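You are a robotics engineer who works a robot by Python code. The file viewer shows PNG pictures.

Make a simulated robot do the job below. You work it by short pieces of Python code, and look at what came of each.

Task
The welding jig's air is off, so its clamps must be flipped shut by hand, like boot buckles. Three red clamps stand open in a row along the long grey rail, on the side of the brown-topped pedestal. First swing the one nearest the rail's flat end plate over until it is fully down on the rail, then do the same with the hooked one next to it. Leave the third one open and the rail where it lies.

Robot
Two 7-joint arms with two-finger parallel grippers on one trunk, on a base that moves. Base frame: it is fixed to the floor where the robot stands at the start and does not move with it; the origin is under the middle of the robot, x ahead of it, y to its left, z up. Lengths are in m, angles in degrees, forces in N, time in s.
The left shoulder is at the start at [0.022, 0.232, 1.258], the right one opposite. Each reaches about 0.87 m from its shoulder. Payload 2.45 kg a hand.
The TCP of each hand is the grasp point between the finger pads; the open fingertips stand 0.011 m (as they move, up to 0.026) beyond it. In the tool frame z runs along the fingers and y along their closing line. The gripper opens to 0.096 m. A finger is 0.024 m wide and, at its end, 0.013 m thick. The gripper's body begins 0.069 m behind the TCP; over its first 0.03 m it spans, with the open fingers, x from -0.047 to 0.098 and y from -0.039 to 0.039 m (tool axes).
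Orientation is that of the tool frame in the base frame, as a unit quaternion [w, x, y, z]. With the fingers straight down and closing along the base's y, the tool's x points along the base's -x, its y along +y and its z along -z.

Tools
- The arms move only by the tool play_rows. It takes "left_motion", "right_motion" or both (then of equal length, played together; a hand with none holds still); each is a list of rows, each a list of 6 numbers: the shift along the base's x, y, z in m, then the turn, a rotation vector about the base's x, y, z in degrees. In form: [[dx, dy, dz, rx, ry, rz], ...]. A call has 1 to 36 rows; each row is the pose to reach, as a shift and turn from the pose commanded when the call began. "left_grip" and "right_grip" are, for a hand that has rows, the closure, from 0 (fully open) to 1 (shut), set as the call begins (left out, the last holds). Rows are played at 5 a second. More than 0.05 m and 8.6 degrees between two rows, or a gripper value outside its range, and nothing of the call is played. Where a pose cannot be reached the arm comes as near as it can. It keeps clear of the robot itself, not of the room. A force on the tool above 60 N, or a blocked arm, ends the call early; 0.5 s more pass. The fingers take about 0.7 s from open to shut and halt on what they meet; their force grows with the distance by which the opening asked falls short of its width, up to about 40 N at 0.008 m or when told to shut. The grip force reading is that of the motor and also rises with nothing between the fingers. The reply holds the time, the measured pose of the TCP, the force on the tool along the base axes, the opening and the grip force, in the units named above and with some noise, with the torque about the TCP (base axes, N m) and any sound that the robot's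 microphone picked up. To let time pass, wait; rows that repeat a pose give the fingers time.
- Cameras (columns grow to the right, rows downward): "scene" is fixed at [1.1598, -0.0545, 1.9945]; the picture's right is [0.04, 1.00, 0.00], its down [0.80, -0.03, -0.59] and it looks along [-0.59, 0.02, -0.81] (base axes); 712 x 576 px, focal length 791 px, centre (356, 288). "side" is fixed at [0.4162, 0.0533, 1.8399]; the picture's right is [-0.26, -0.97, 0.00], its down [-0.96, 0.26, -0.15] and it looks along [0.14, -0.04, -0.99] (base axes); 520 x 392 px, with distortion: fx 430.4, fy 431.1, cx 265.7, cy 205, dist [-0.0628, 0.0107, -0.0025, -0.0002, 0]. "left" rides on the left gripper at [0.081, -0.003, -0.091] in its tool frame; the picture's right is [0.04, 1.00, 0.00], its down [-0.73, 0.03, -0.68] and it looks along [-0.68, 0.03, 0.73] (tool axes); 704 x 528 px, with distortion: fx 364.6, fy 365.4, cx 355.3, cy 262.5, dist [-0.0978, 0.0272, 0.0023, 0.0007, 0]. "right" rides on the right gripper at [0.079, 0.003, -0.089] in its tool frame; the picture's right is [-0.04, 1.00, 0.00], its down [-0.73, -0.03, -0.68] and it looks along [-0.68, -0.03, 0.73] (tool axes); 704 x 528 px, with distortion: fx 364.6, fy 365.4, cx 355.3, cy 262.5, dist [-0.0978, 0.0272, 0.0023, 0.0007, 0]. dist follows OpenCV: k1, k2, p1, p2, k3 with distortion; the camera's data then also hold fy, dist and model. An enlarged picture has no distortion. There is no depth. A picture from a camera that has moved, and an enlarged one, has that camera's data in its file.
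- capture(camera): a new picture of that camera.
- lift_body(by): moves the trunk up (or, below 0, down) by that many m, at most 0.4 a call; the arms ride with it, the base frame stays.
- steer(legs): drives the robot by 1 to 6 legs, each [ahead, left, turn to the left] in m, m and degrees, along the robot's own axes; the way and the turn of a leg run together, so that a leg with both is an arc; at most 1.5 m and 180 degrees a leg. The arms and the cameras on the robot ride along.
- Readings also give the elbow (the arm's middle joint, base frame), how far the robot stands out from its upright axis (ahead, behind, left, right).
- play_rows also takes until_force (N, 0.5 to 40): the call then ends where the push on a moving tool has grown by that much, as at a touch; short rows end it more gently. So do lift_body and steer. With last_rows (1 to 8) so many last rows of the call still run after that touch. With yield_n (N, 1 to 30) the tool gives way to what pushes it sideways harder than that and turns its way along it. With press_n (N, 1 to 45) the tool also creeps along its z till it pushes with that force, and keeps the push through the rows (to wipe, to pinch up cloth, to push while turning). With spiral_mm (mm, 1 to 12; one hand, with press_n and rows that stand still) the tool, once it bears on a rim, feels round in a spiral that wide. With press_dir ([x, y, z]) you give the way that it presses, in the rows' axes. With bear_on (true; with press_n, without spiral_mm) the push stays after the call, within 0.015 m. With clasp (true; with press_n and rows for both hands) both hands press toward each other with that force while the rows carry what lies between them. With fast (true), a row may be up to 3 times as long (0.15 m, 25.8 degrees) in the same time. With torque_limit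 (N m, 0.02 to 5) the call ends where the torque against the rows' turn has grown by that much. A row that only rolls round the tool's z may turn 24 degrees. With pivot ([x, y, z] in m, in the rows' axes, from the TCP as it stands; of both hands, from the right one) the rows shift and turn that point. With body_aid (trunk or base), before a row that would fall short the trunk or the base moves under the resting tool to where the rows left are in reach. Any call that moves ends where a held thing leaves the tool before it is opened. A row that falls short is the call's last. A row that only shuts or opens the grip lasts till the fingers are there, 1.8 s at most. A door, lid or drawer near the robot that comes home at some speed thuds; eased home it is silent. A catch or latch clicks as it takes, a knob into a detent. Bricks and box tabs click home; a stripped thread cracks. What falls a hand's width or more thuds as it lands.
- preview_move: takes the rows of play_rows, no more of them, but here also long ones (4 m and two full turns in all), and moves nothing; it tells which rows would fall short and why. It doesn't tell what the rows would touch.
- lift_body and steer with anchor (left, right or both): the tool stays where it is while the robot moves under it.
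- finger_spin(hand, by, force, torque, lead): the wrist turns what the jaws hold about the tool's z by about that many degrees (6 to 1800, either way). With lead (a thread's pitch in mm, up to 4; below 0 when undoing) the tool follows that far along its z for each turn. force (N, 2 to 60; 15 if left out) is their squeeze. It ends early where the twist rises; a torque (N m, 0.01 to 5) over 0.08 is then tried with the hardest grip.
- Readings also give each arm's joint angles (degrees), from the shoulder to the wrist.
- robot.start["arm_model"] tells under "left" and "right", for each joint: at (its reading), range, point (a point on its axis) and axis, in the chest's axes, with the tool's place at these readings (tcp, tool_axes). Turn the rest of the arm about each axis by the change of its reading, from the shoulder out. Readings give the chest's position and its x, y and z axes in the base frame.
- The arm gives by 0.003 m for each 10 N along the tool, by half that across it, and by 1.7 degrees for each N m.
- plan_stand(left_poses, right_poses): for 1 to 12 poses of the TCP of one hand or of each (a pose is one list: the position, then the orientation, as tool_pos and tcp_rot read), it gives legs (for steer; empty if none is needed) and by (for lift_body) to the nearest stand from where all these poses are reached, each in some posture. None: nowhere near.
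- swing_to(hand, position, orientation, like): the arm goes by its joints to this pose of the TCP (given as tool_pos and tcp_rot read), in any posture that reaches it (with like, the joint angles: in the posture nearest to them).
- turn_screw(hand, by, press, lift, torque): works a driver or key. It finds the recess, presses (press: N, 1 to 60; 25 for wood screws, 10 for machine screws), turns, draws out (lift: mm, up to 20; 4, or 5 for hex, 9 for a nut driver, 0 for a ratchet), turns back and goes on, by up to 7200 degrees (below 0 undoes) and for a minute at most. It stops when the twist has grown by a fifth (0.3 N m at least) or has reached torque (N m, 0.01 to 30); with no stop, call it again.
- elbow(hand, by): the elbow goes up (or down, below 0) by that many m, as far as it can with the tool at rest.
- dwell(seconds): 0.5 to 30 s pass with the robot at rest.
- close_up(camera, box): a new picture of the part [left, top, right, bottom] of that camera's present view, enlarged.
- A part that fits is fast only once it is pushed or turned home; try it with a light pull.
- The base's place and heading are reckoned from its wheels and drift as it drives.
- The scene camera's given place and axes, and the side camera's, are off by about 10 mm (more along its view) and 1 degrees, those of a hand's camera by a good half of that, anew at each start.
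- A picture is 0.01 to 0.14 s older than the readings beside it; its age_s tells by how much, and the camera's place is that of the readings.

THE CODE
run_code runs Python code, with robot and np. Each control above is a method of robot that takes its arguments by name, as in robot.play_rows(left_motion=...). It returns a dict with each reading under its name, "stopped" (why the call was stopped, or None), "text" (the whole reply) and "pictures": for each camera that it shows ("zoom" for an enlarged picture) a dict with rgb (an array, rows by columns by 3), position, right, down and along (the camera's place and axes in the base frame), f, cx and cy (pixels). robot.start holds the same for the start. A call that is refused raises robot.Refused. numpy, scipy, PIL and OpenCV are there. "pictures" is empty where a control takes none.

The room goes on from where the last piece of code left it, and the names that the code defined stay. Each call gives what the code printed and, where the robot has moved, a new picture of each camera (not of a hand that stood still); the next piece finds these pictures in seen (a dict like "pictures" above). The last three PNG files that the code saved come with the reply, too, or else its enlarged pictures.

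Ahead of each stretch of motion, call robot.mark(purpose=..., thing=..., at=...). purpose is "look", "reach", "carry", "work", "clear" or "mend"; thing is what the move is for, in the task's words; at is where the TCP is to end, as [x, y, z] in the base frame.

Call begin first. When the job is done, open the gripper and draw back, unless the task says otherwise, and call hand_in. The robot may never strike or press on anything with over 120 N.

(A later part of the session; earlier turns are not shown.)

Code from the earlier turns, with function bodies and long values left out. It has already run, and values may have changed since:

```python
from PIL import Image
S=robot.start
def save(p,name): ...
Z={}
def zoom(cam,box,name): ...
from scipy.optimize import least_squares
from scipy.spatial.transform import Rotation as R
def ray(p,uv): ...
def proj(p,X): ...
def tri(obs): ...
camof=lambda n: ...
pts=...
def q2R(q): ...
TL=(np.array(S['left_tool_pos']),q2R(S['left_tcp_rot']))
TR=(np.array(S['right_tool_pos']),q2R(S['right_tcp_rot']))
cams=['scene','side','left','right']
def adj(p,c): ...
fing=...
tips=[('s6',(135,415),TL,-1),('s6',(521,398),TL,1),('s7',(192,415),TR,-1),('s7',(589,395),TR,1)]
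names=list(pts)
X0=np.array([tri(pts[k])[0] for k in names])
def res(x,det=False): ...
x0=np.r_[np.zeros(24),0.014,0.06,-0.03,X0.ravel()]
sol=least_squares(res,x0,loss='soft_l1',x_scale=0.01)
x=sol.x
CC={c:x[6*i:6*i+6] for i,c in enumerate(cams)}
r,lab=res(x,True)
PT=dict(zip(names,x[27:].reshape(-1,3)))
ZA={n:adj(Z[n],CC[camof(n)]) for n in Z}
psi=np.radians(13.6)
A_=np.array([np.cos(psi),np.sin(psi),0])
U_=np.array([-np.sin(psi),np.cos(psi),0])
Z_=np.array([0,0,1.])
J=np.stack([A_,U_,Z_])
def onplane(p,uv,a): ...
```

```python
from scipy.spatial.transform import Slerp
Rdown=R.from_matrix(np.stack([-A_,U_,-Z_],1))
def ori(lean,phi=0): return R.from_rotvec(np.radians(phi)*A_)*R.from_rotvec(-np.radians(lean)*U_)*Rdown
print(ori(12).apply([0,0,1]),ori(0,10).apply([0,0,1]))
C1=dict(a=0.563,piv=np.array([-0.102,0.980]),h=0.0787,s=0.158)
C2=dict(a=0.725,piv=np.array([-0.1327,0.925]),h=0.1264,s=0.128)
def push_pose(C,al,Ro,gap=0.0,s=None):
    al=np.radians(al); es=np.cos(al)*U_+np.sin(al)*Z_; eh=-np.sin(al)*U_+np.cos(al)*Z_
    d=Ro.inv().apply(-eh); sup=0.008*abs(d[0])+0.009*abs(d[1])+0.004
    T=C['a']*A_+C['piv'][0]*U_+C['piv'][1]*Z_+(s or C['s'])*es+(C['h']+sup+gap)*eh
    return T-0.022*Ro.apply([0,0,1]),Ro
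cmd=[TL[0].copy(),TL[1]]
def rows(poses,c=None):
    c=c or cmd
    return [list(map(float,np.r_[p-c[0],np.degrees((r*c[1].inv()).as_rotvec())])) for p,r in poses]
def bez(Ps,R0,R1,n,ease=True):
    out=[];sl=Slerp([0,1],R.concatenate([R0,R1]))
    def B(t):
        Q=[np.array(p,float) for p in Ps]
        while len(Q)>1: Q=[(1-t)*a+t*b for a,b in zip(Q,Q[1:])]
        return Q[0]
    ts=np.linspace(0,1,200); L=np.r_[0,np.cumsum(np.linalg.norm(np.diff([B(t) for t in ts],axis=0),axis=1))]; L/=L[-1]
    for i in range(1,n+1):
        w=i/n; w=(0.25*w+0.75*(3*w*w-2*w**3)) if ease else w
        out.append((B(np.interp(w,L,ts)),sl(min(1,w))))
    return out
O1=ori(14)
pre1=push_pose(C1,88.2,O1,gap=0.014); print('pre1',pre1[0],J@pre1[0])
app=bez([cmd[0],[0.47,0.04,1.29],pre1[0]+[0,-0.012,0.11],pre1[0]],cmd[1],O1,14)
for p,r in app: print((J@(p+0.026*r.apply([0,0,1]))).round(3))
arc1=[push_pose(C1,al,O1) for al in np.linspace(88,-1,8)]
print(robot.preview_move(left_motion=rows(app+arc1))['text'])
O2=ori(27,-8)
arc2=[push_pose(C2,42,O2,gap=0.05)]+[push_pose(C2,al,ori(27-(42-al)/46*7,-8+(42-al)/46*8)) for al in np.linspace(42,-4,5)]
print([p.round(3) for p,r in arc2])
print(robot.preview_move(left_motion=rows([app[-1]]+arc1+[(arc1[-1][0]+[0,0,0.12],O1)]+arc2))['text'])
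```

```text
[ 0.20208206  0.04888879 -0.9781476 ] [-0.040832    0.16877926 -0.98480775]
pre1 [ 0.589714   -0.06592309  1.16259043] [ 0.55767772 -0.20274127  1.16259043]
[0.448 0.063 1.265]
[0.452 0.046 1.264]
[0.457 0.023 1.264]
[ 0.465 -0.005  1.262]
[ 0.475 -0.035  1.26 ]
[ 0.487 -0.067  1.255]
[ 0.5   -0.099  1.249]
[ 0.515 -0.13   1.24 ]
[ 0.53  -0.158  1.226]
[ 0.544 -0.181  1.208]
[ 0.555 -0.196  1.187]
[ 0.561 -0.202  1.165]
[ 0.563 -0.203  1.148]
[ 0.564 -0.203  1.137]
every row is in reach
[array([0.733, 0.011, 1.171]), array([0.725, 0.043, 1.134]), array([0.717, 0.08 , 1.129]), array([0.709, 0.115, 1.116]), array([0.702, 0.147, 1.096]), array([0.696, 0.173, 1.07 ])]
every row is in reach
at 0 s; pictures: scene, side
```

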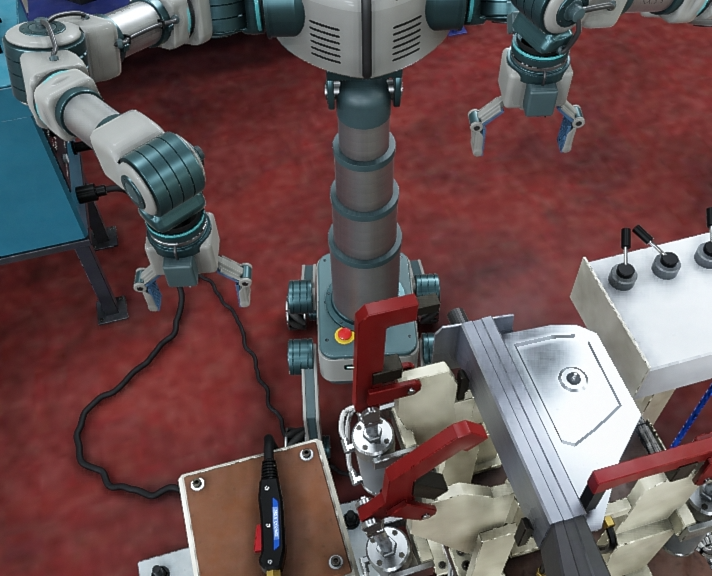

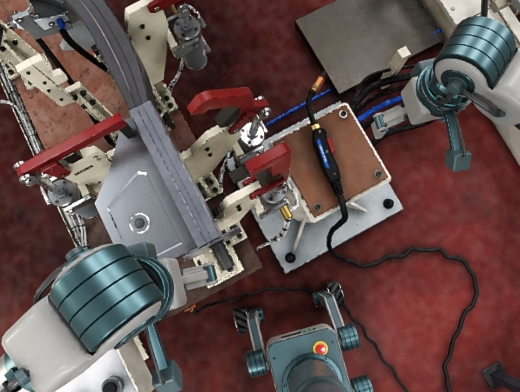

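```python
def brief(r):
    print({k:r[k] for k in r if k in('stopped','clock','left_tool_pos','left_tcp_rot','left_contact_force','left_wrist_torque','left_finger_gap','left_joint angles','left_elbow','chest position')})
    for l in r['text'].split('\n'):
        if any(w in l.lower() for w in('sound','heard','click','thud','mean','short','stop')): print('>>',l)
def play(poses,**kw):
    r=robot.play_rows(left_motion=rows(poses),**kw)
    if r['stopped'] is None: cmd[0],cmd[1]=poses[-1][0].copy(),poses[-1][1]
    else: cmd[0],cmd[1]=np.array(r['left_tool_pos']),q2R(r['left_tcp_rot'])
    brief(r); return r
app=bez([cmd[0],[0.47,0.04,1.295],pre1[0]+[0,-0.018,0.125],pre1[0]],cmd[1],O1,14)
robot.mark(purpose='reach',thing='red clamp nearest the flat end plate',at=pre1[0].tolist())
r=play(app,left_grip=1.0)
print(r['text'])
```

```text
{'stopped': None, 'clock': 4.0, 'left_tool_pos': [0.5906, -0.0665, 1.1654], 'left_tcp_rot': [0.121, -0.118, 0.986, 0.017], 'left_contact_force': [-0.1, 0.7, -0.3], 'left_wrist_torque': [0.04, 0.03, -0.01], 'left_finger_gap': 0.0004, 'left_joint angles': [108.2, -3.4, -100.0, 57.5, 96.9, -86.3, 73.5], 'left_elbow': [0.3485, 0.1839, 1.3562], 'chest position': [0.0081, -0.0019, 1.2569]}
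clock: 4.0
left_tool_pos: [0.5906, -0.0665, 1.1654]
left_tcp_rot: [0.121, -0.118, 0.986, 0.017]
left_contact_force: [-0.1, 0.7, -0.3]
left_wrist_torque: [0.04, 0.03, -0.01]
left_finger_gap: 0.0004
left_grip_force: 31.9
left_joint angles: [108.2, -3.4, -100.0, 57.5, 96.9, -86.3, 73.5]
left_elbow: [0.3485, 0.1839, 1.3562]
right_tool_pos: [0.5656, -0.2289, 1.2003]
right_tcp_rot: [-0.001, 0.0, 1.0, 0.001]
right_contact_force: [-0.3, 0.1, 0.1]
right_wrist_torque: [0.0, -0.02, 0.02]
right_finger_gap: 0.0962
right_grip_force: 0.1
right_joint angles: [110.7, 35.4, -97.1, 75.8, -75.4, 98.3, -139.5]
right_elbow: [0.3049, -0.4071, 1.3583]
left joints allow a turn about the tool's z of: [240.0, -100.0]
trunk travel left (down, up): [-0.425, 0.142]
robot x, y, heading: [0.0007, 0.0014, 0.1]
stands out: [0.619, 0.306, 0.289, 0.482]
chest position: [0.0081, -0.0019, 1.2569]
chest axes: [[0.9999, 0.0, -0.0163], [0.0, 1.0, 0.0019], [0.0163, -0.0019, 0.9999]]
at 4 s; pictures: scene, left, side
```

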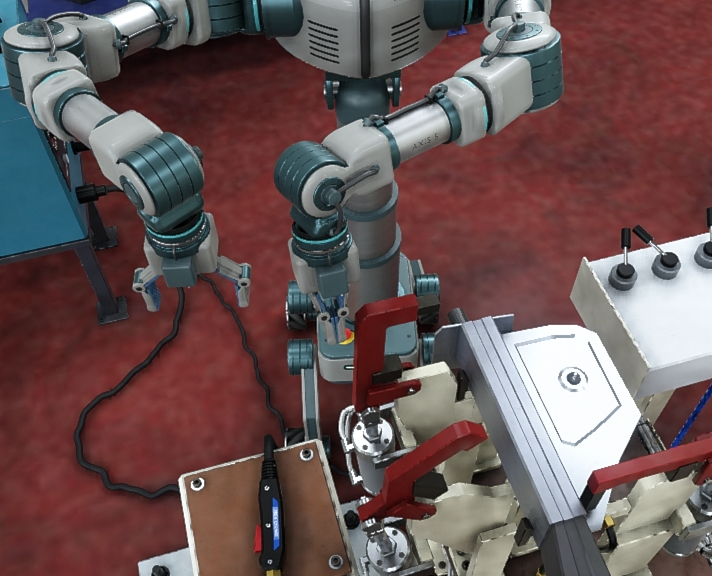

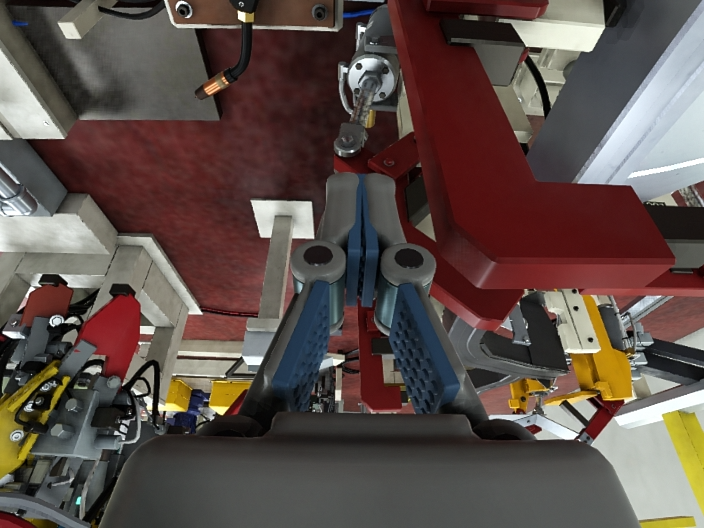

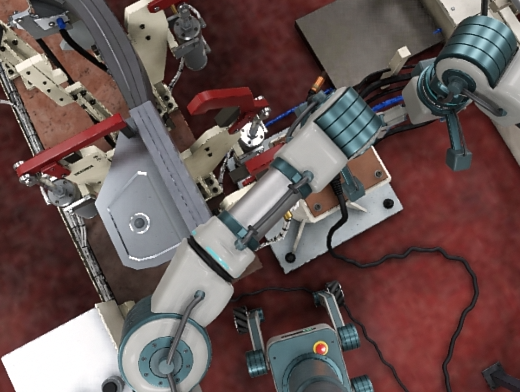

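```python
from PIL import ImageDraw
def adjL(p,r):
    Rt=q2R(r['left_tcp_rot'])*TL[1].inv(); c=CC['left']
    return adj(p,np.r_[Rt.apply(c[:3]),Rt.apply(c[3:])])
def over(p,Xs,name,col='lime'):
    im=Image.fromarray(np.asarray(p['rgb']).astype(np.uint8)); d=ImageDraw.Draw(im)
    for u,v in proj(p,np.array(Xs)): d.ellipse([u-2,v-2,u+2,v+2],outline=col)
    im.save(name)
def tipc(r):
    p=np.array(r['left_tool_pos']);Ro=q2R(r['left_tcp_rot'])
    return [p+Ro.apply([sx*.012,sy*.013,.026]) for sx in(-1,1) for sy in(-1,1)]
c1p=[PT[k] for k in names if k.startswith('c1_')]
over(adjL(seen['left'],r),c1p+tipc(r)+[PT['riv2'],PT['pedFL']],'o1.png')
p=zoom('scene',[300,280,430,380],'s9'); over(adj(p,CC['scene']),c1p+tipc(r),'s9.png')
```

```text
s9 (576, 712, 3) {'position': [1.1598, -0.0545, 1.9945], 'right': [0.0399, 0.9992, 0.0], 'down': [0.8048, -0.0321, -0.5927], 'along': [-0.5922, 0.0236, -0.8055], 'f': 4333.7, 'cx': 306.7, 'cy': 58.0, 'age_s': 0.107}
at 4 s; pictures: o1.png, s9.png
```

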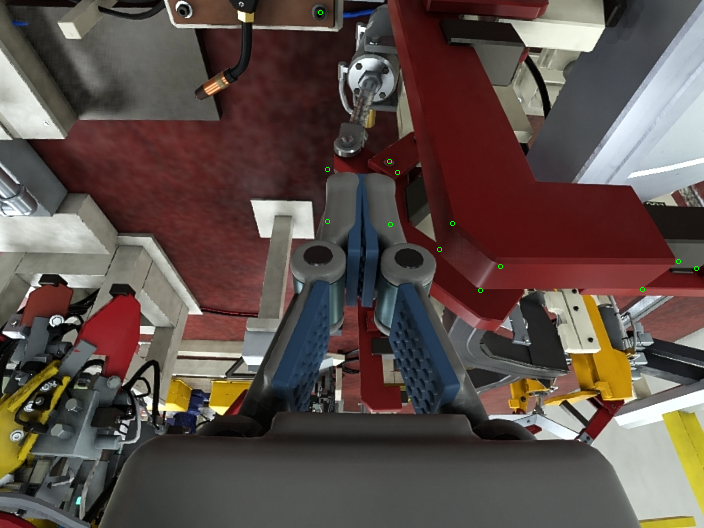

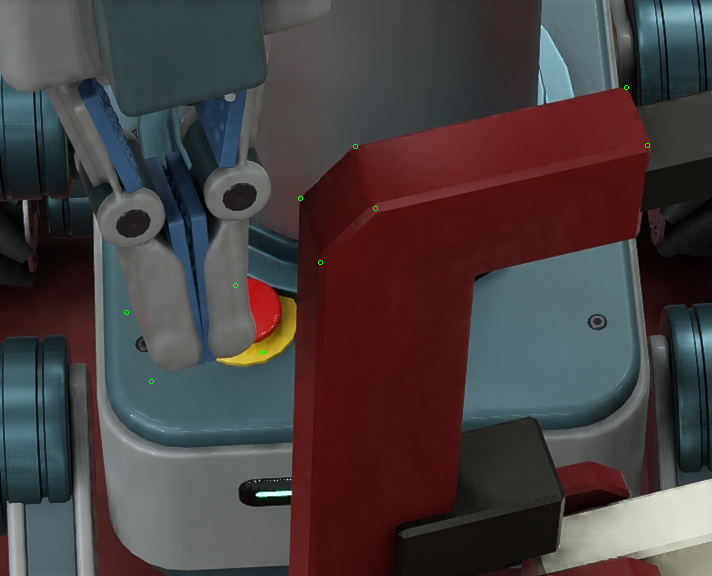

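```python
seg=[push_pose(C1,88.2,O1,gap=0.008),push_pose(C1,88.2,O1,gap=0.001)]+[push_pose(C1,al,O1) for al in [86,83,79.5,75.5,71,66.5,62,57.5,53,48.5,44,40]]
robot.mark(purpose='work',thing='red clamp nearest the flat end plate: swing it down on the rail',at=push_pose(C1,0,O1)[0].tolist())
r=play(seg)
def rotC(C,X,deg):
    o=C['piv'][0]*U_+C['piv'][1]*Z_
    return o+R.from_rotvec(-np.radians(deg)*A_).apply(np.array(X)-o)
p=zoom('scene',[340,270,540,432],'s9'); over(adj(p,CC['scene']),list(rotC(C1,c1p,48.2))+tipc(r),'s9.png')
```

```text
{'stopped': None, 'clock': 7.3, 'left_tool_pos': [0.5489, 0.0904, 1.1751], 'left_tcp_rot': [0.122, -0.118, 0.985, 0.009], 'left_contact_force': [-0.8, -11.8, 4.1], 'left_wrist_torque': [-0.22, 0.02, 0.1], 'left_finger_gap': 0.0004, 'left_joint angles': [112.5, 25.9, -100.6, 90.8, 95.9, -85.0, 77.2], 'left_elbow': [0.323, 0.3559, 1.3726], 'chest position': [0.0084, -0.0059, 1.2574]}
s9 (576, 712, 3) {'position': [1.1598, -0.0545, 1.9945], 'right': [0.0399, 0.9992, 0.0], 'down': [0.8048, -0.0321, -0.5927], 'along': [-0.5922, 0.0236, -0.8055], 'f': 2813.4, 'cx': 57.3, 'cy': 64.0, 'age_s': 0.114}
at 7 s; pictures: scene, left, side, s9.png
```

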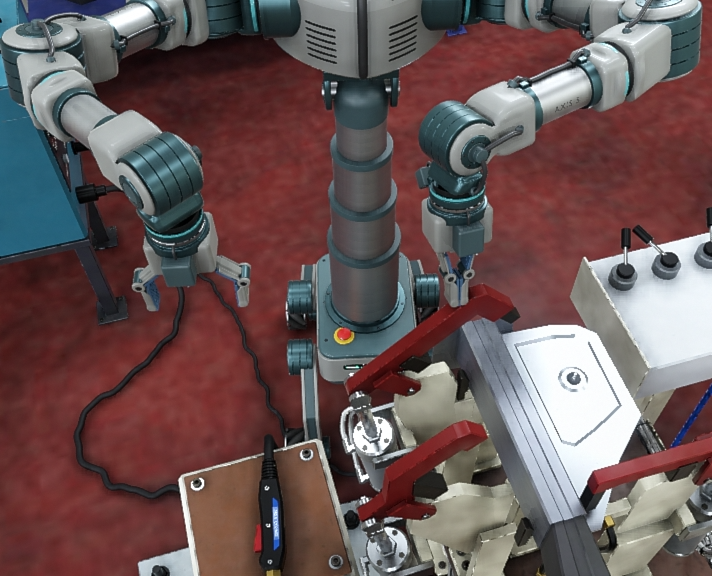

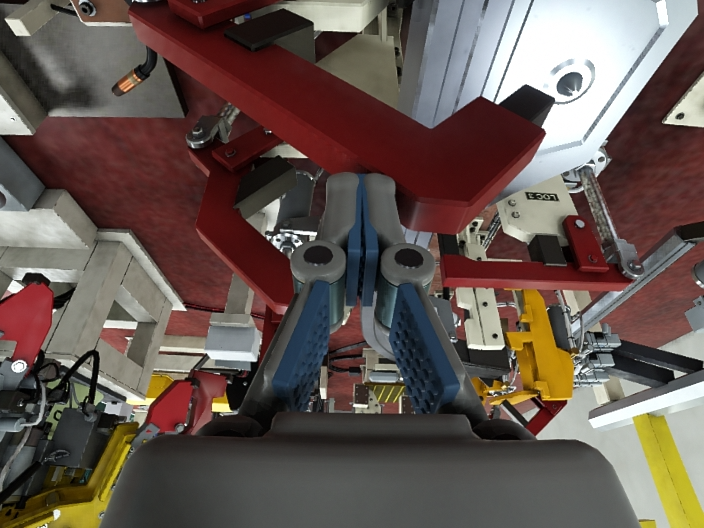

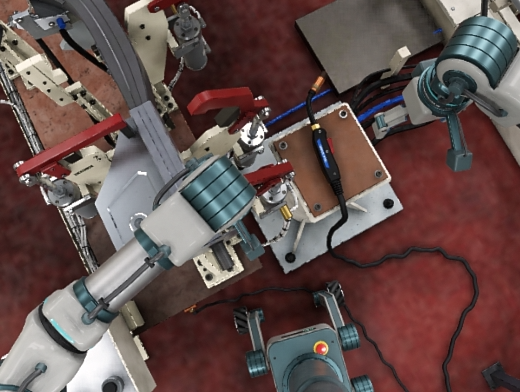

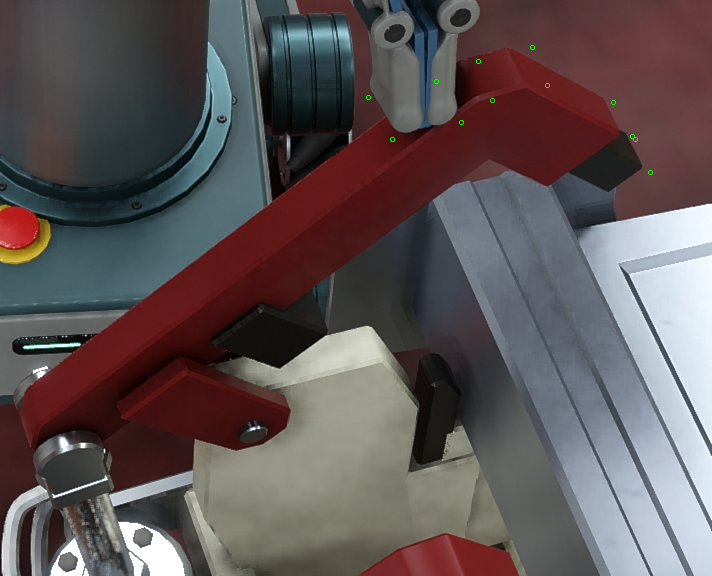

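```python
seg=[push_pose(C1,al,O1) for al in [37,33,28.5,24,19.5,15,11,7.5,5]]
r=play(seg)
p=zoom('scene',[340,290,560,468],'s9'); over(adj(p,CC['scene']),list(rotC(C1,c1p,83.2))+tipc(r),'s9.png')
```

```text
{'stopped': None, 'clock': 9.5, 'left_tool_pos': [0.5282, 0.178, 1.1057], 'left_tcp_rot': [0.121, -0.117, 0.986, 0.013], 'left_contact_force': [-2.8, -6.4, 7.9], 'left_wrist_torque': [-0.1, 0.15, 0.05], 'left_finger_gap': 0.0004, 'left_joint angles': [108.3, 39.9, -104.9, 102.9, 88.8, -79.8, 76.2], 'left_elbow': [0.292, 0.4311, 1.3355], 'chest position': [0.006, -0.003, 1.2574]}
s9 (576, 712, 3) {'position': [1.1598, -0.0545, 1.9945], 'right': [0.0399, 0.9992, 0.0], 'down': [0.8048, -0.0321, -0.5927], 'along': [-0.5922, 0.0236, -0.8055], 'f': 2560.5, 'cx': 51.8, 'cy': -6.5, 'age_s': 0.056}
at 9 s; pictures: scene, left, side, s9.png
```

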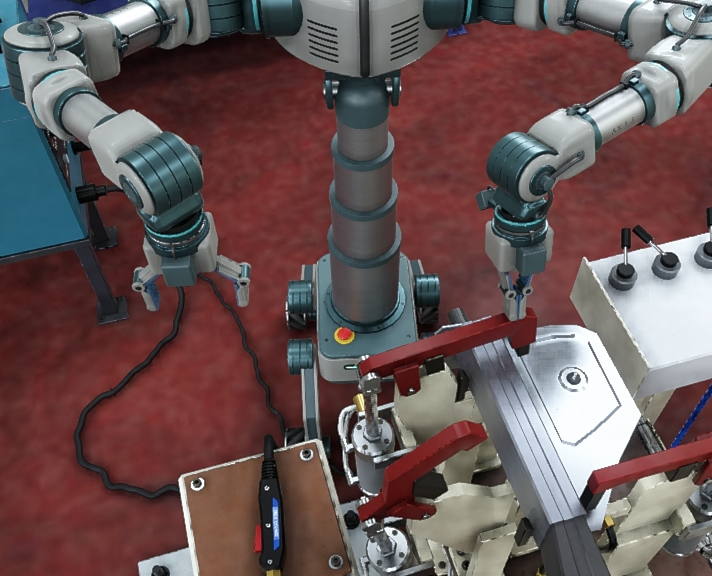

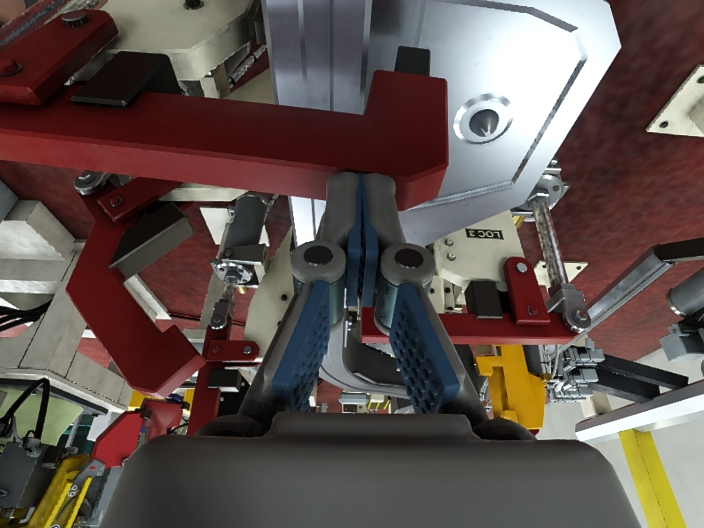

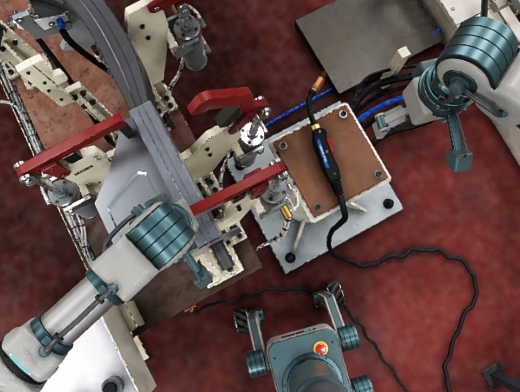

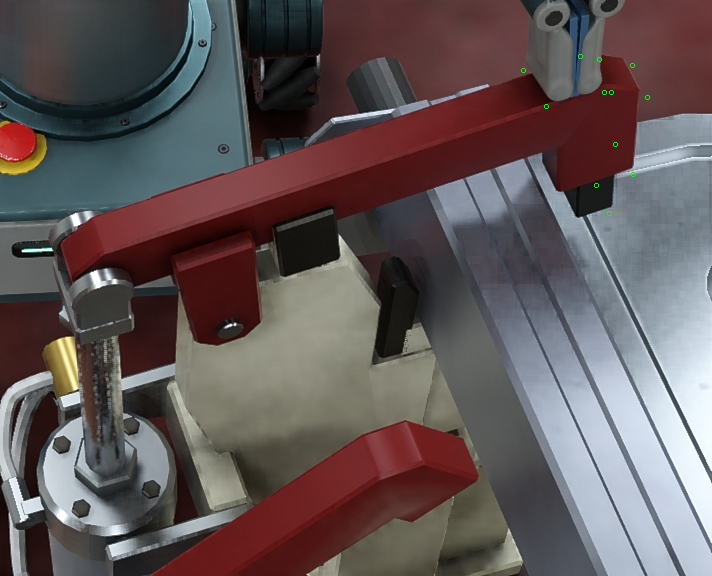

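```python
seg=[push_pose(C1,al,O1) for al in np.arange(3.5,-7.1,-1.5)]
r=play(seg,until_force=18)
print(r['text'][:600])
p=zoom('scene',[340,290,560,468],'s9'); over(adj(p,CC['scene']),list(rotC(C1,c1p,88.2))+tipc(r),'s9.png')
zoom('left',[0,0,520,260],'l9')
print(J@np.array(r['left_tool_pos']),J@push_pose(C1,0,O1)[0])
```

```text
{'stopped': "stopped in row 8 (left hand): the force on the tool changed by as much as was asked; the commanded pose now lies on the row's line, as far along as the tool got", 'clock': 11.8, 'left_tool_pos': [0.5258, 0.1914, 1.0849], 'left_tcp_rot': [0.124, -0.117, 0.985, 0.009], 'left_contact_force': [-0.2, -1.1, 3.2], 'left_wrist_torque': [-0.01, -0.01, -0.02], 'left_finger_gap': 0.0004, 'left_joint angles': [107.4, 41.8, -106.8, 104.6, 86.8, -77.4, 76.3], 'left_elbow': [0.2896, 0.4412, 1.3282], 'chest position': [0.0072, -0.0008, 1.2566]}
>> stopped in row 8 (left hand): the force on the tool changed by as much as was asked; the commanded pose now lies on the row's line, as far along as the tool got
clock: 11.8
left_tool_pos: [0.5258, 0.1914, 1.0849]
left_tcp_rot: [0.124, -0.117, 0.985, 0.009]
left_contact_force: [-0.2, -1.1, 3.2]
left_wrist_torque: [-0.01, -0.01, -0.02]
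left_finger_gap: 0.0004
left_grip_force: 32.1
left_joint angles: [107.4, 41.8, -106.8, 104.6, 86.8, -77.4, 76.3]
left_elbow: [0.2896, 0.4412, 1.3282]
right_tool_pos: [0.5658, -0.2284, 1.1997]
right_tcp_rot: [-0.001, 0.0, 1.0, 0.001]
right_contact_force: [0.0, -0.4, -1.0]
right_wrist_torque: [0.03, 0.0, -0.02]
right_finger_gap: 0.0962
right_grip_force: 0.0
right_joint angles: [110.8, 35.4, -97.1, 75.5, -75.4, 98.5, -139.8]
s9 (576, 712, 3) {'position': [1.1598, -0.0545, 1.9945], 'right': [0.0399, 0.9992, 0.0], 'down': [0.8048, -0.0321, -0.5927], 'along': [-0.5922, 0.0236, -0.8055], 'f': 2560.5, 'cx': 51.8, 'cy': -6.5, 'age_s': 0.109}
l9 (525, 704, 3) {'position': [0.4291, 0.1653, 1.1528], 'right': [-0.2707, 0.9625, -0.02], 'down': [0.5203, 0.1637, 0.8382], 'along': [0.81, 0.2164, -0.5451], 'f': 451.7, 'cx': 486.0, 'cy': 363.2, 'age_s': 0.03}
[0.55606329 0.06239561 1.0849    ] [0.55767772 0.056      1.08598188]
at 12 s; pictures: scene, left, side, s9.png, l9.png
```

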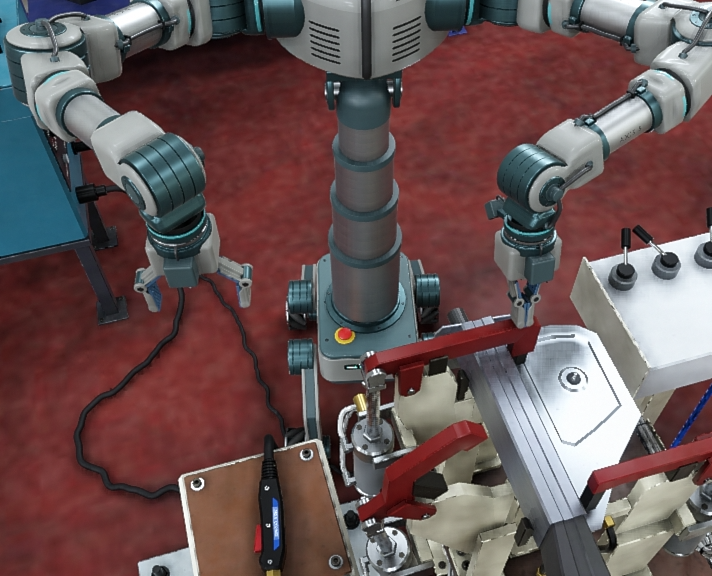

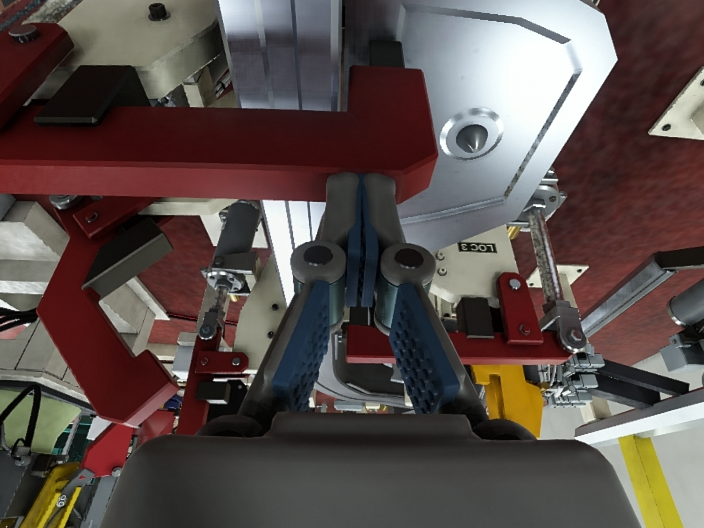

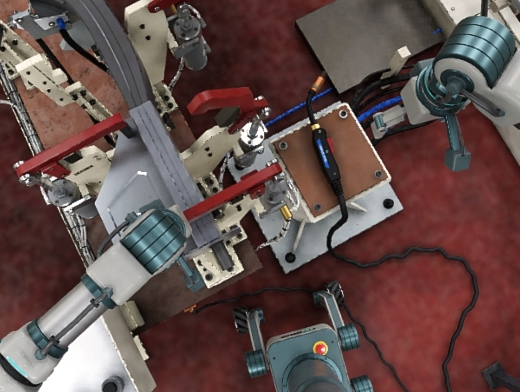

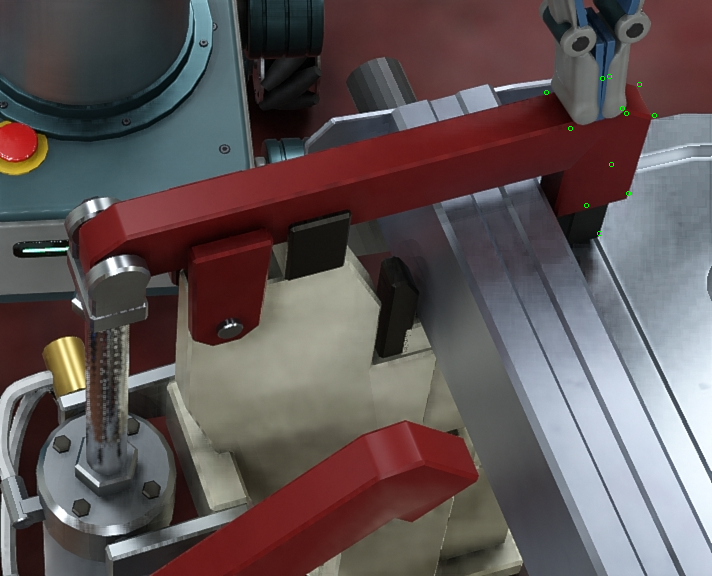

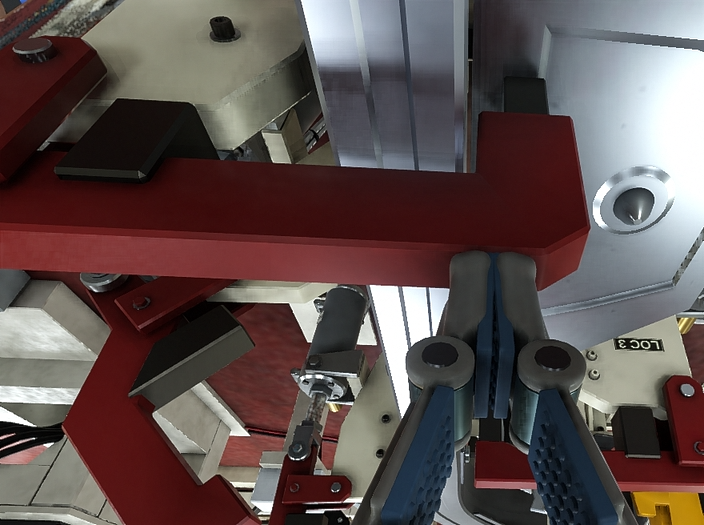

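```python
p=zoom('scene',[470,300,570,381],'s10')
p=zoom('left',[320,10,450,110],'l10')
pl=adjL(p,r)
p=zoom('scene',[355,335,475,432],'s11')
```

```text
s10 (576, 712, 3) {'position': [1.1598, -0.0545, 1.9945], 'right': [0.0399, 0.9992, 0.0], 'down': [0.8048, -0.0321, -0.5927], 'along': [-0.5922, 0.0236, -0.8055], 'f': 5626.8, 'cx': -810.2, 'cy': -85.3, 'age_s': 0.109}
l10 (525, 704, 3) {'position': [0.4291, 0.1653, 1.1528], 'right': [-0.2707, 0.9625, -0.02], 'down': [0.5203, 0.1637, 0.8382], 'along': [0.81, 0.2164, -0.5451], 'f': 1722.2, 'cx': 204.3, 'cy': 1258.5, 'age_s': 0.03}
s11 (576, 712, 3) {'position': [1.1598, -0.0545, 1.9945], 'right': [0.0399, 0.9992, 0.0], 'down': [0.8048, -0.0321, -0.5927], 'along': [-0.5922, 0.0236, -0.8055], 'f': 4694.9, 'cx': 5.9, 'cy': -278.6, 'age_s': 0.109}
at 12 s; pictures: s10.png, l10.png, s11.png
```

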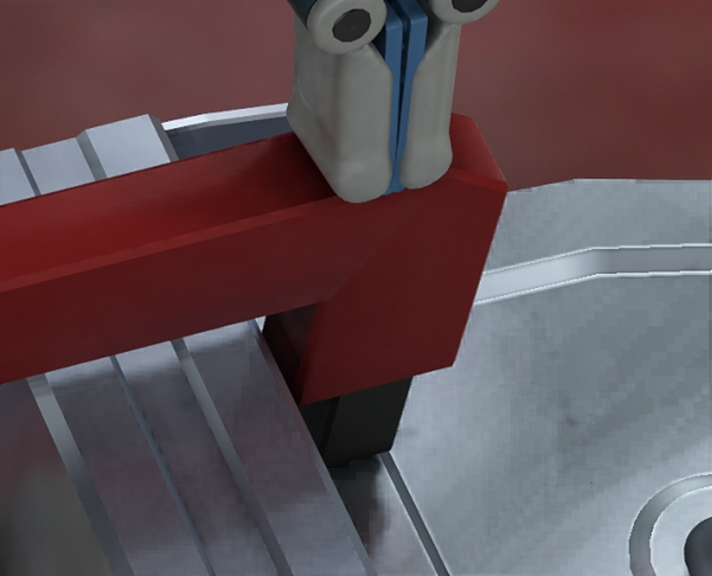

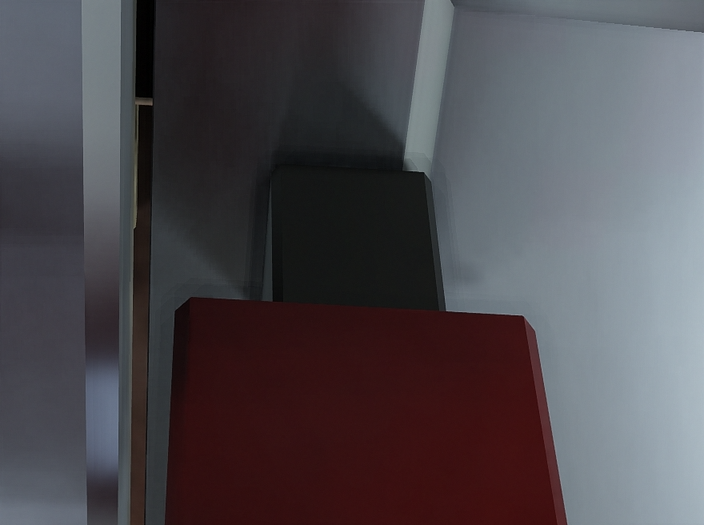

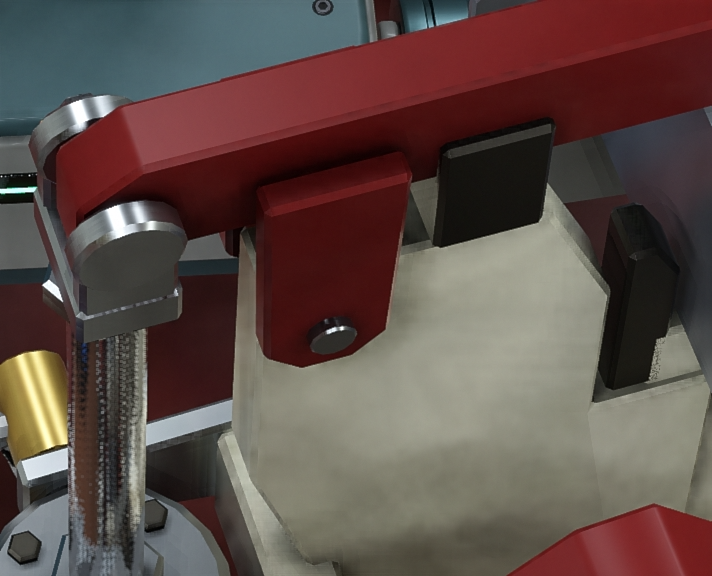

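```python
print(onplane(pl,(428,173),0.5515).round(4),onplane(adj(Z['s10'],CC['scene']),(392,452),0.5690).round(4),'gusset z',PT['gus1'][2])
s11=adj(Z['s11'],CC['scene']); s10=adj(Z['s10'],CC['scene'])
print('back face',onplane(s11,(140,166),0.569).round(4),onplane(s10,(455,168),0.569).round(4))
C2['s']=0.132
def O2f(al): w=(42-al)/45; return ori(27-7*w,-8+8*w)
pre2=push_pose(C2,41.7,O2f(42),gap=0.014)
eh=-np.sin(np.radians(41.7))*U_+np.cos(np.radians(41.7))*Z_
tr=bez([cmd[0],cmd[0]+[0,0,0.075],pre2[0]+0.075*eh-0.04*A_+[0,0,0.01],pre2[0]],cmd[1],pre2[1],14)
for p,rr in tr: print((J@(p+0.026*rr.apply([0,0,1]))).round(3), 'cam',(J@(p+rr.apply([0.098,0,-0.069]))).round(3))
print(robot.preview_move(left_motion=rows(tr+[push_pose(C2,al,O2f(al)) for al in np.linspace(41.7,-10,10)]))['text'])
```

```text
[0.5515 0.082  0.9547] [0.569  0.084  0.9479] gusset z 0.9502307664911221
back face [ 0.569  -0.1474  1.0603] [0.569  0.0786 1.0575]
[0.563 0.061 1.069] cam [0.444 0.062 1.136]
[0.566 0.055 1.082] cam [0.447 0.056 1.148]
[0.573 0.042 1.097] cam [0.453 0.044 1.161]
[0.583 0.024 1.111] cam [0.461 0.026 1.173]
[0.595 0.002 1.123] cam [0.472 0.005 1.183]
[ 0.609 -0.023  1.134] cam [ 0.485 -0.019  1.191]
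[ 0.625 -0.048  1.142] cam [ 0.499 -0.044  1.197]
[ 0.641 -0.074  1.149] cam [ 0.515 -0.069  1.2  ]
[ 0.659 -0.098  1.152] cam [ 0.531 -0.093  1.201]
[ 0.677 -0.119  1.153] cam [ 0.548 -0.114  1.199]
[ 0.695 -0.136  1.149] cam [ 0.566 -0.13   1.193]
[ 0.711 -0.143  1.141] cam [ 0.582 -0.138  1.183]
[ 0.722 -0.141  1.13 ] cam [ 0.592 -0.135  1.171]
[ 0.727 -0.137  1.124] cam [ 0.596 -0.131  1.164]
every row is in reach
at 12 s; pictures: scene, side
```

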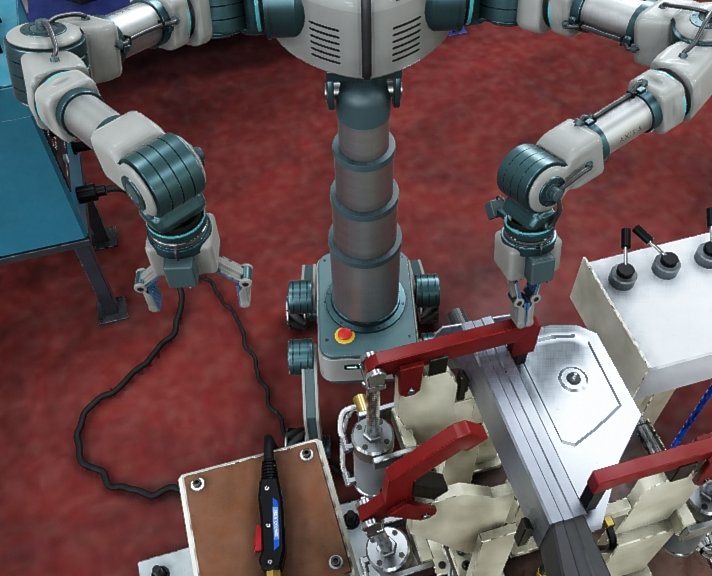

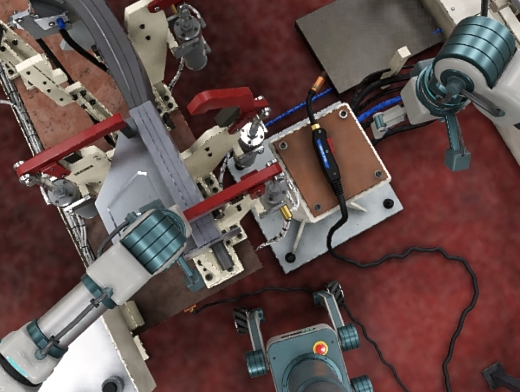

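```python
robot.mark(purpose='reach',thing='hooked red clamp next to it',at=pre2[0].tolist())
r=play(tr)
c2p=[PT[k] for k in names if k.startswith('c2_')]
over(adjL(seen['left'],r) if False else adjL(robot.capture(camera='left')['pictures']['left'],r),c2p+tipc(r),'o1.png')
p=zoom('scene',[340,300,580,540],'s9'); over(adj(p,CC['scene']),c2p+list(rotC(C1,c1p,88.2))+tipc(r),'s9.png')
```

```text
{'stopped': None, 'clock': 15.1, 'left_tool_pos': [0.7277, 0.0367, 1.1448], 'left_tcp_rot': [0.236, -0.13, 0.962, -0.034], 'left_contact_force': [-0.6, -0.5, -0.2], 'left_wrist_torque': [0.03, 0.01, -0.01], 'left_finger_gap': 0.0004, 'left_joint angles': [101.5, 2.4, -100.3, 42.7, 86.3, -70.0, 58.0], 'left_elbow': [0.3613, 0.2176, 1.3151], 'chest position': [0.0087, -0.0033, 1.2564]}
s9 (576, 712, 3) {'position': [1.1598, -0.0545, 1.9945], 'right': [0.0399, 0.9992, 0.0], 'down': [0.8048, -0.0321, -0.5927], 'along': [-0.5922, 0.0236, -0.8055], 'f': 1899.1, 'cx': 106.4, 'cy': -28.8, 'age_s': 0.08}
at 15 s; pictures: scene, left, side, o1.png, s9.png
```

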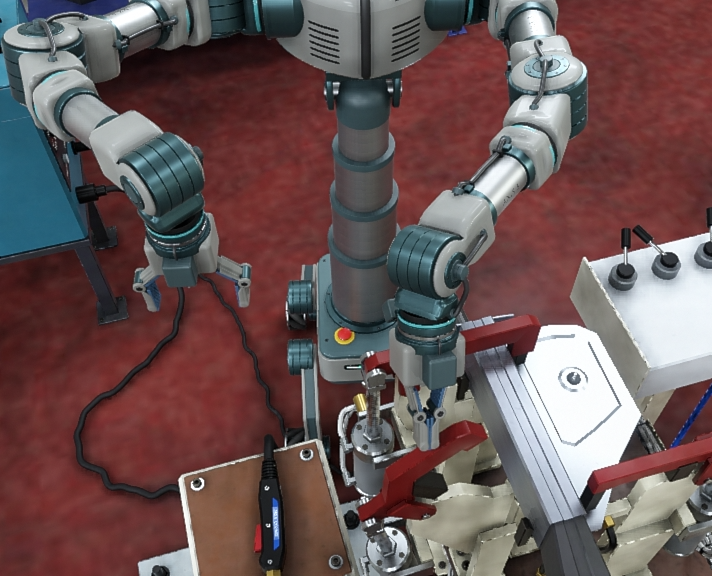

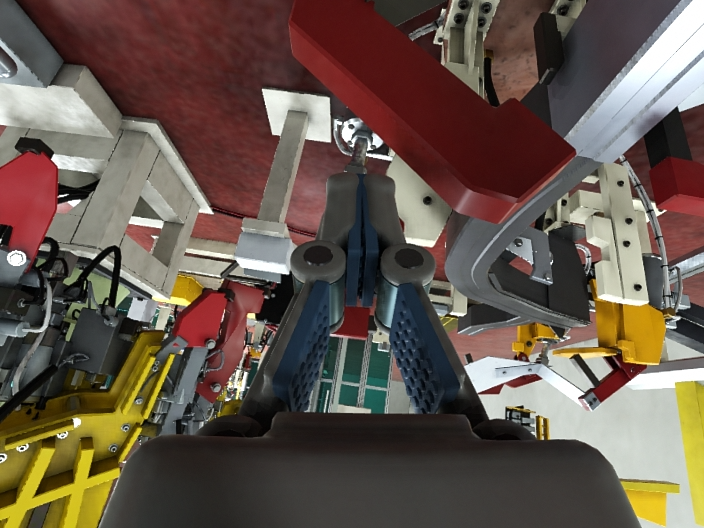

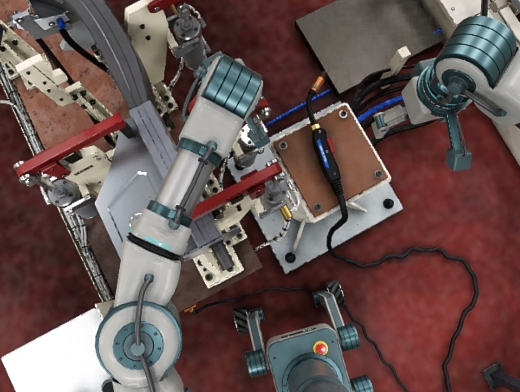

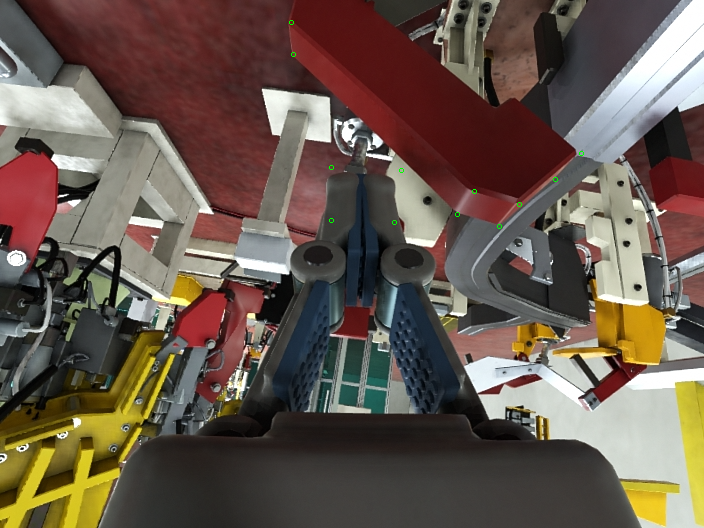

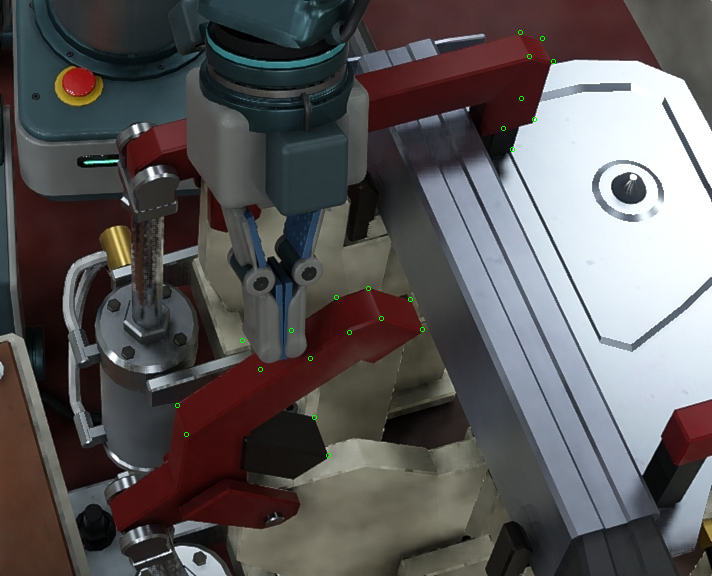

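```python
seg=[push_pose(C2,41.7,O2f(42),gap=0.008),push_pose(C2,41.7,O2f(42),gap=0.001)]+[push_pose(C2,al,O2f(al)) for al in [39.5,36.5,33,29,25,21,17,13,9.5,6.5,4]]
robot.mark(purpose='work',thing='hooked red clamp: swing it down on the rail',at=push_pose(C2,-2,O2f(-2))[0].tolist())
r=play(seg)
p=zoom('scene',[370,400,590,576],'s9'); over(adj(p,CC['scene']),list(rotC(C2,c2p,37.7))+tipc(r),'s9.png')
```

```text
{'stopped': None, 'clock': 18.1, 'left_tool_pos': [0.7, 0.1533, 1.0925], 'left_tcp_rot': [0.183, -0.12, 0.976, 0.012], 'left_contact_force': [1.4, -5.5, 8.5], 'left_wrist_torque': [-0.11, -0.01, 0.05], 'left_finger_gap': 0.0004, 'left_joint angles': [100.0, 18.7, -103.2, 57.9, 86.4, -72.2, 54.9], 'left_elbow': [0.3529, 0.3133, 1.3031], 'chest position': [0.0065, -0.0047, 1.2555]}
s9 (576, 712, 3) {'position': [1.1598, -0.0545, 1.9945], 'right': [0.0399, 0.9992, 0.0], 'down': [0.8048, -0.0321, -0.5927], 'along': [-0.5922, 0.0236, -0.8055], 'f': 2560.8, 'cx': -45.3, 'cy': -356.1, 'age_s': 0.092}
at 18 s; pictures: scene, left, side, s9.png
```

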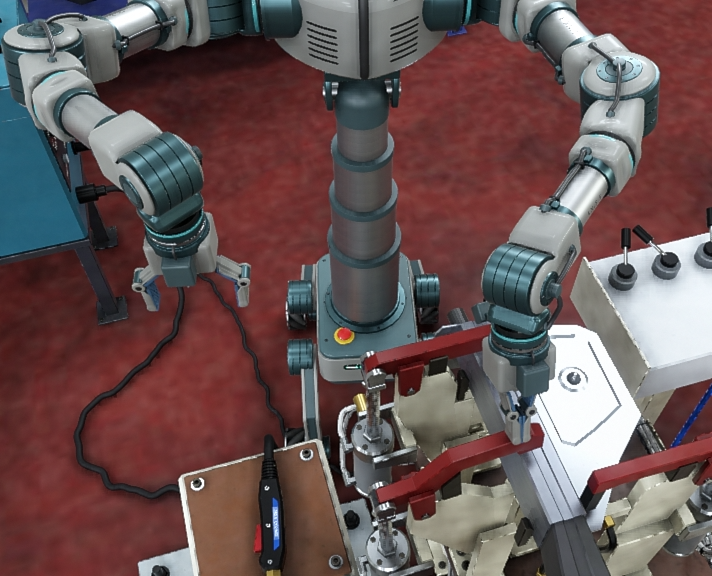

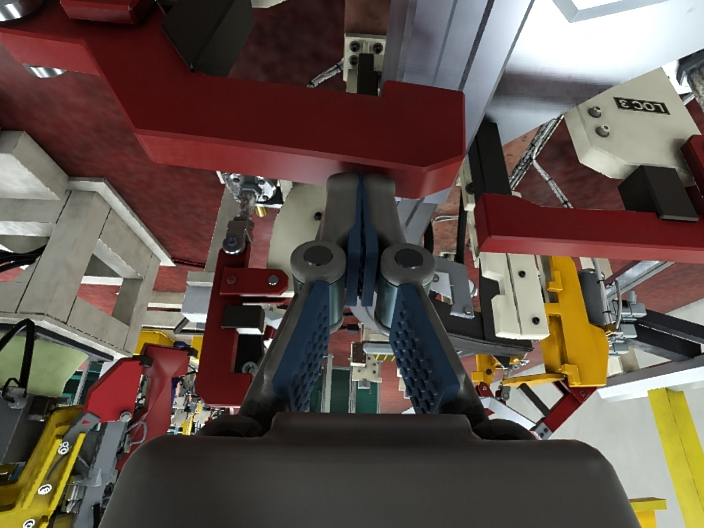

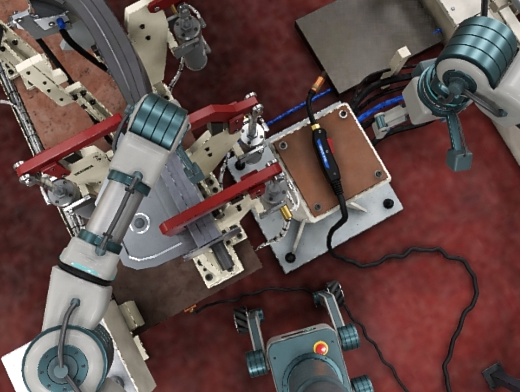

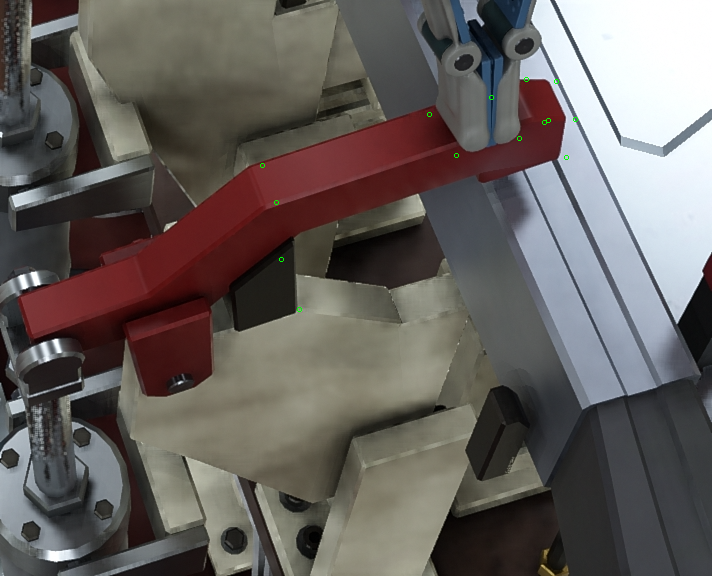

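```python
Oe=O2f(4)
seg=[push_pose(C2,al,Oe) for al in np.arange(2.6,-11.5,-1.4)]
r=play(seg,until_force=18)
print(J@np.array(r['left_tool_pos']),J@push_pose(C2,0,Oe)[0])
p=zoom('scene',[370,400,590,576],'s9'); over(adj(p,CC['scene']),list(rotC(C2,c2p,41.7))+tipc(r),'s9.png')
zoom('left',[330,30,490,150],'l10')
zoom('scene',[485,410,575,483],'s10')
```

```text
{'stopped': "stopped in row 9 (left hand): the force on the tool changed by as much as was asked; the commanded pose now lies on the row's line, as far along as the tool got", 'clock': 20.4, 'left_tool_pos': [0.6977, 0.177, 1.0772], 'left_tcp_rot': [0.188, -0.119, 0.975, 0.007], 'left_contact_force': [0.4, -1.5, 4.6], 'left_wrist_torque': [0.0, 0.03, -0.05], 'left_finger_gap': 0.0004, 'left_joint angles': [99.4, 22.3, -104.5, 61.8, 85.6, -69.4, 55.6], 'left_elbow': [0.3497, 0.3359, 1.3008], 'chest position': [0.0077, 0.0008, 1.2553]}
>> stopped in row 9 (left hand): the force on the tool changed by as much as was asked; the commanded pose now lies on the row's line, as far along as the tool got
[0.71975734 0.00797844 1.0772    ] [ 7.17084051e-01 -2.54206309e-04  1.07899498e+00]
s9 (576, 712, 3) {'position': [1.1598, -0.0545, 1.9945], 'right': [0.0399, 0.9992, 0.0], 'down': [0.8048, -0.0321, -0.5927], 'along': [-0.5922, 0.0236, -0.8055], 'f': 2560.8, 'cx': -45.3, 'cy': -356.1, 'age_s': 0.118}
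l10 (525, 704, 3) {'position': [0.5926, 0.1489, 1.1314], 'right': [-0.2688, 0.962, -0.048], 'down': [0.4085, 0.1589, 0.8988], 'along': [0.8723, 0.222, -0.4357], 'f': 1454.2, 'cx': 122.0, 'cy': 977.8, 'age_s': 0.039}
s10 (576, 712, 3) {'position': [1.1598, -0.0545, 1.9945], 'right': [0.0399, 0.9992, 0.0], 'down': [0.8048, -0.0321, -0.5927], 'along': [-0.5922, 0.0236, -0.8055], 'f': 6243.5, 'cx': -1016.9, 'cy': -962.6, 'age_s': 0.118}
at 20 s; pictures: scene, right, left, side, s9.png, l10.png, s10.png
```

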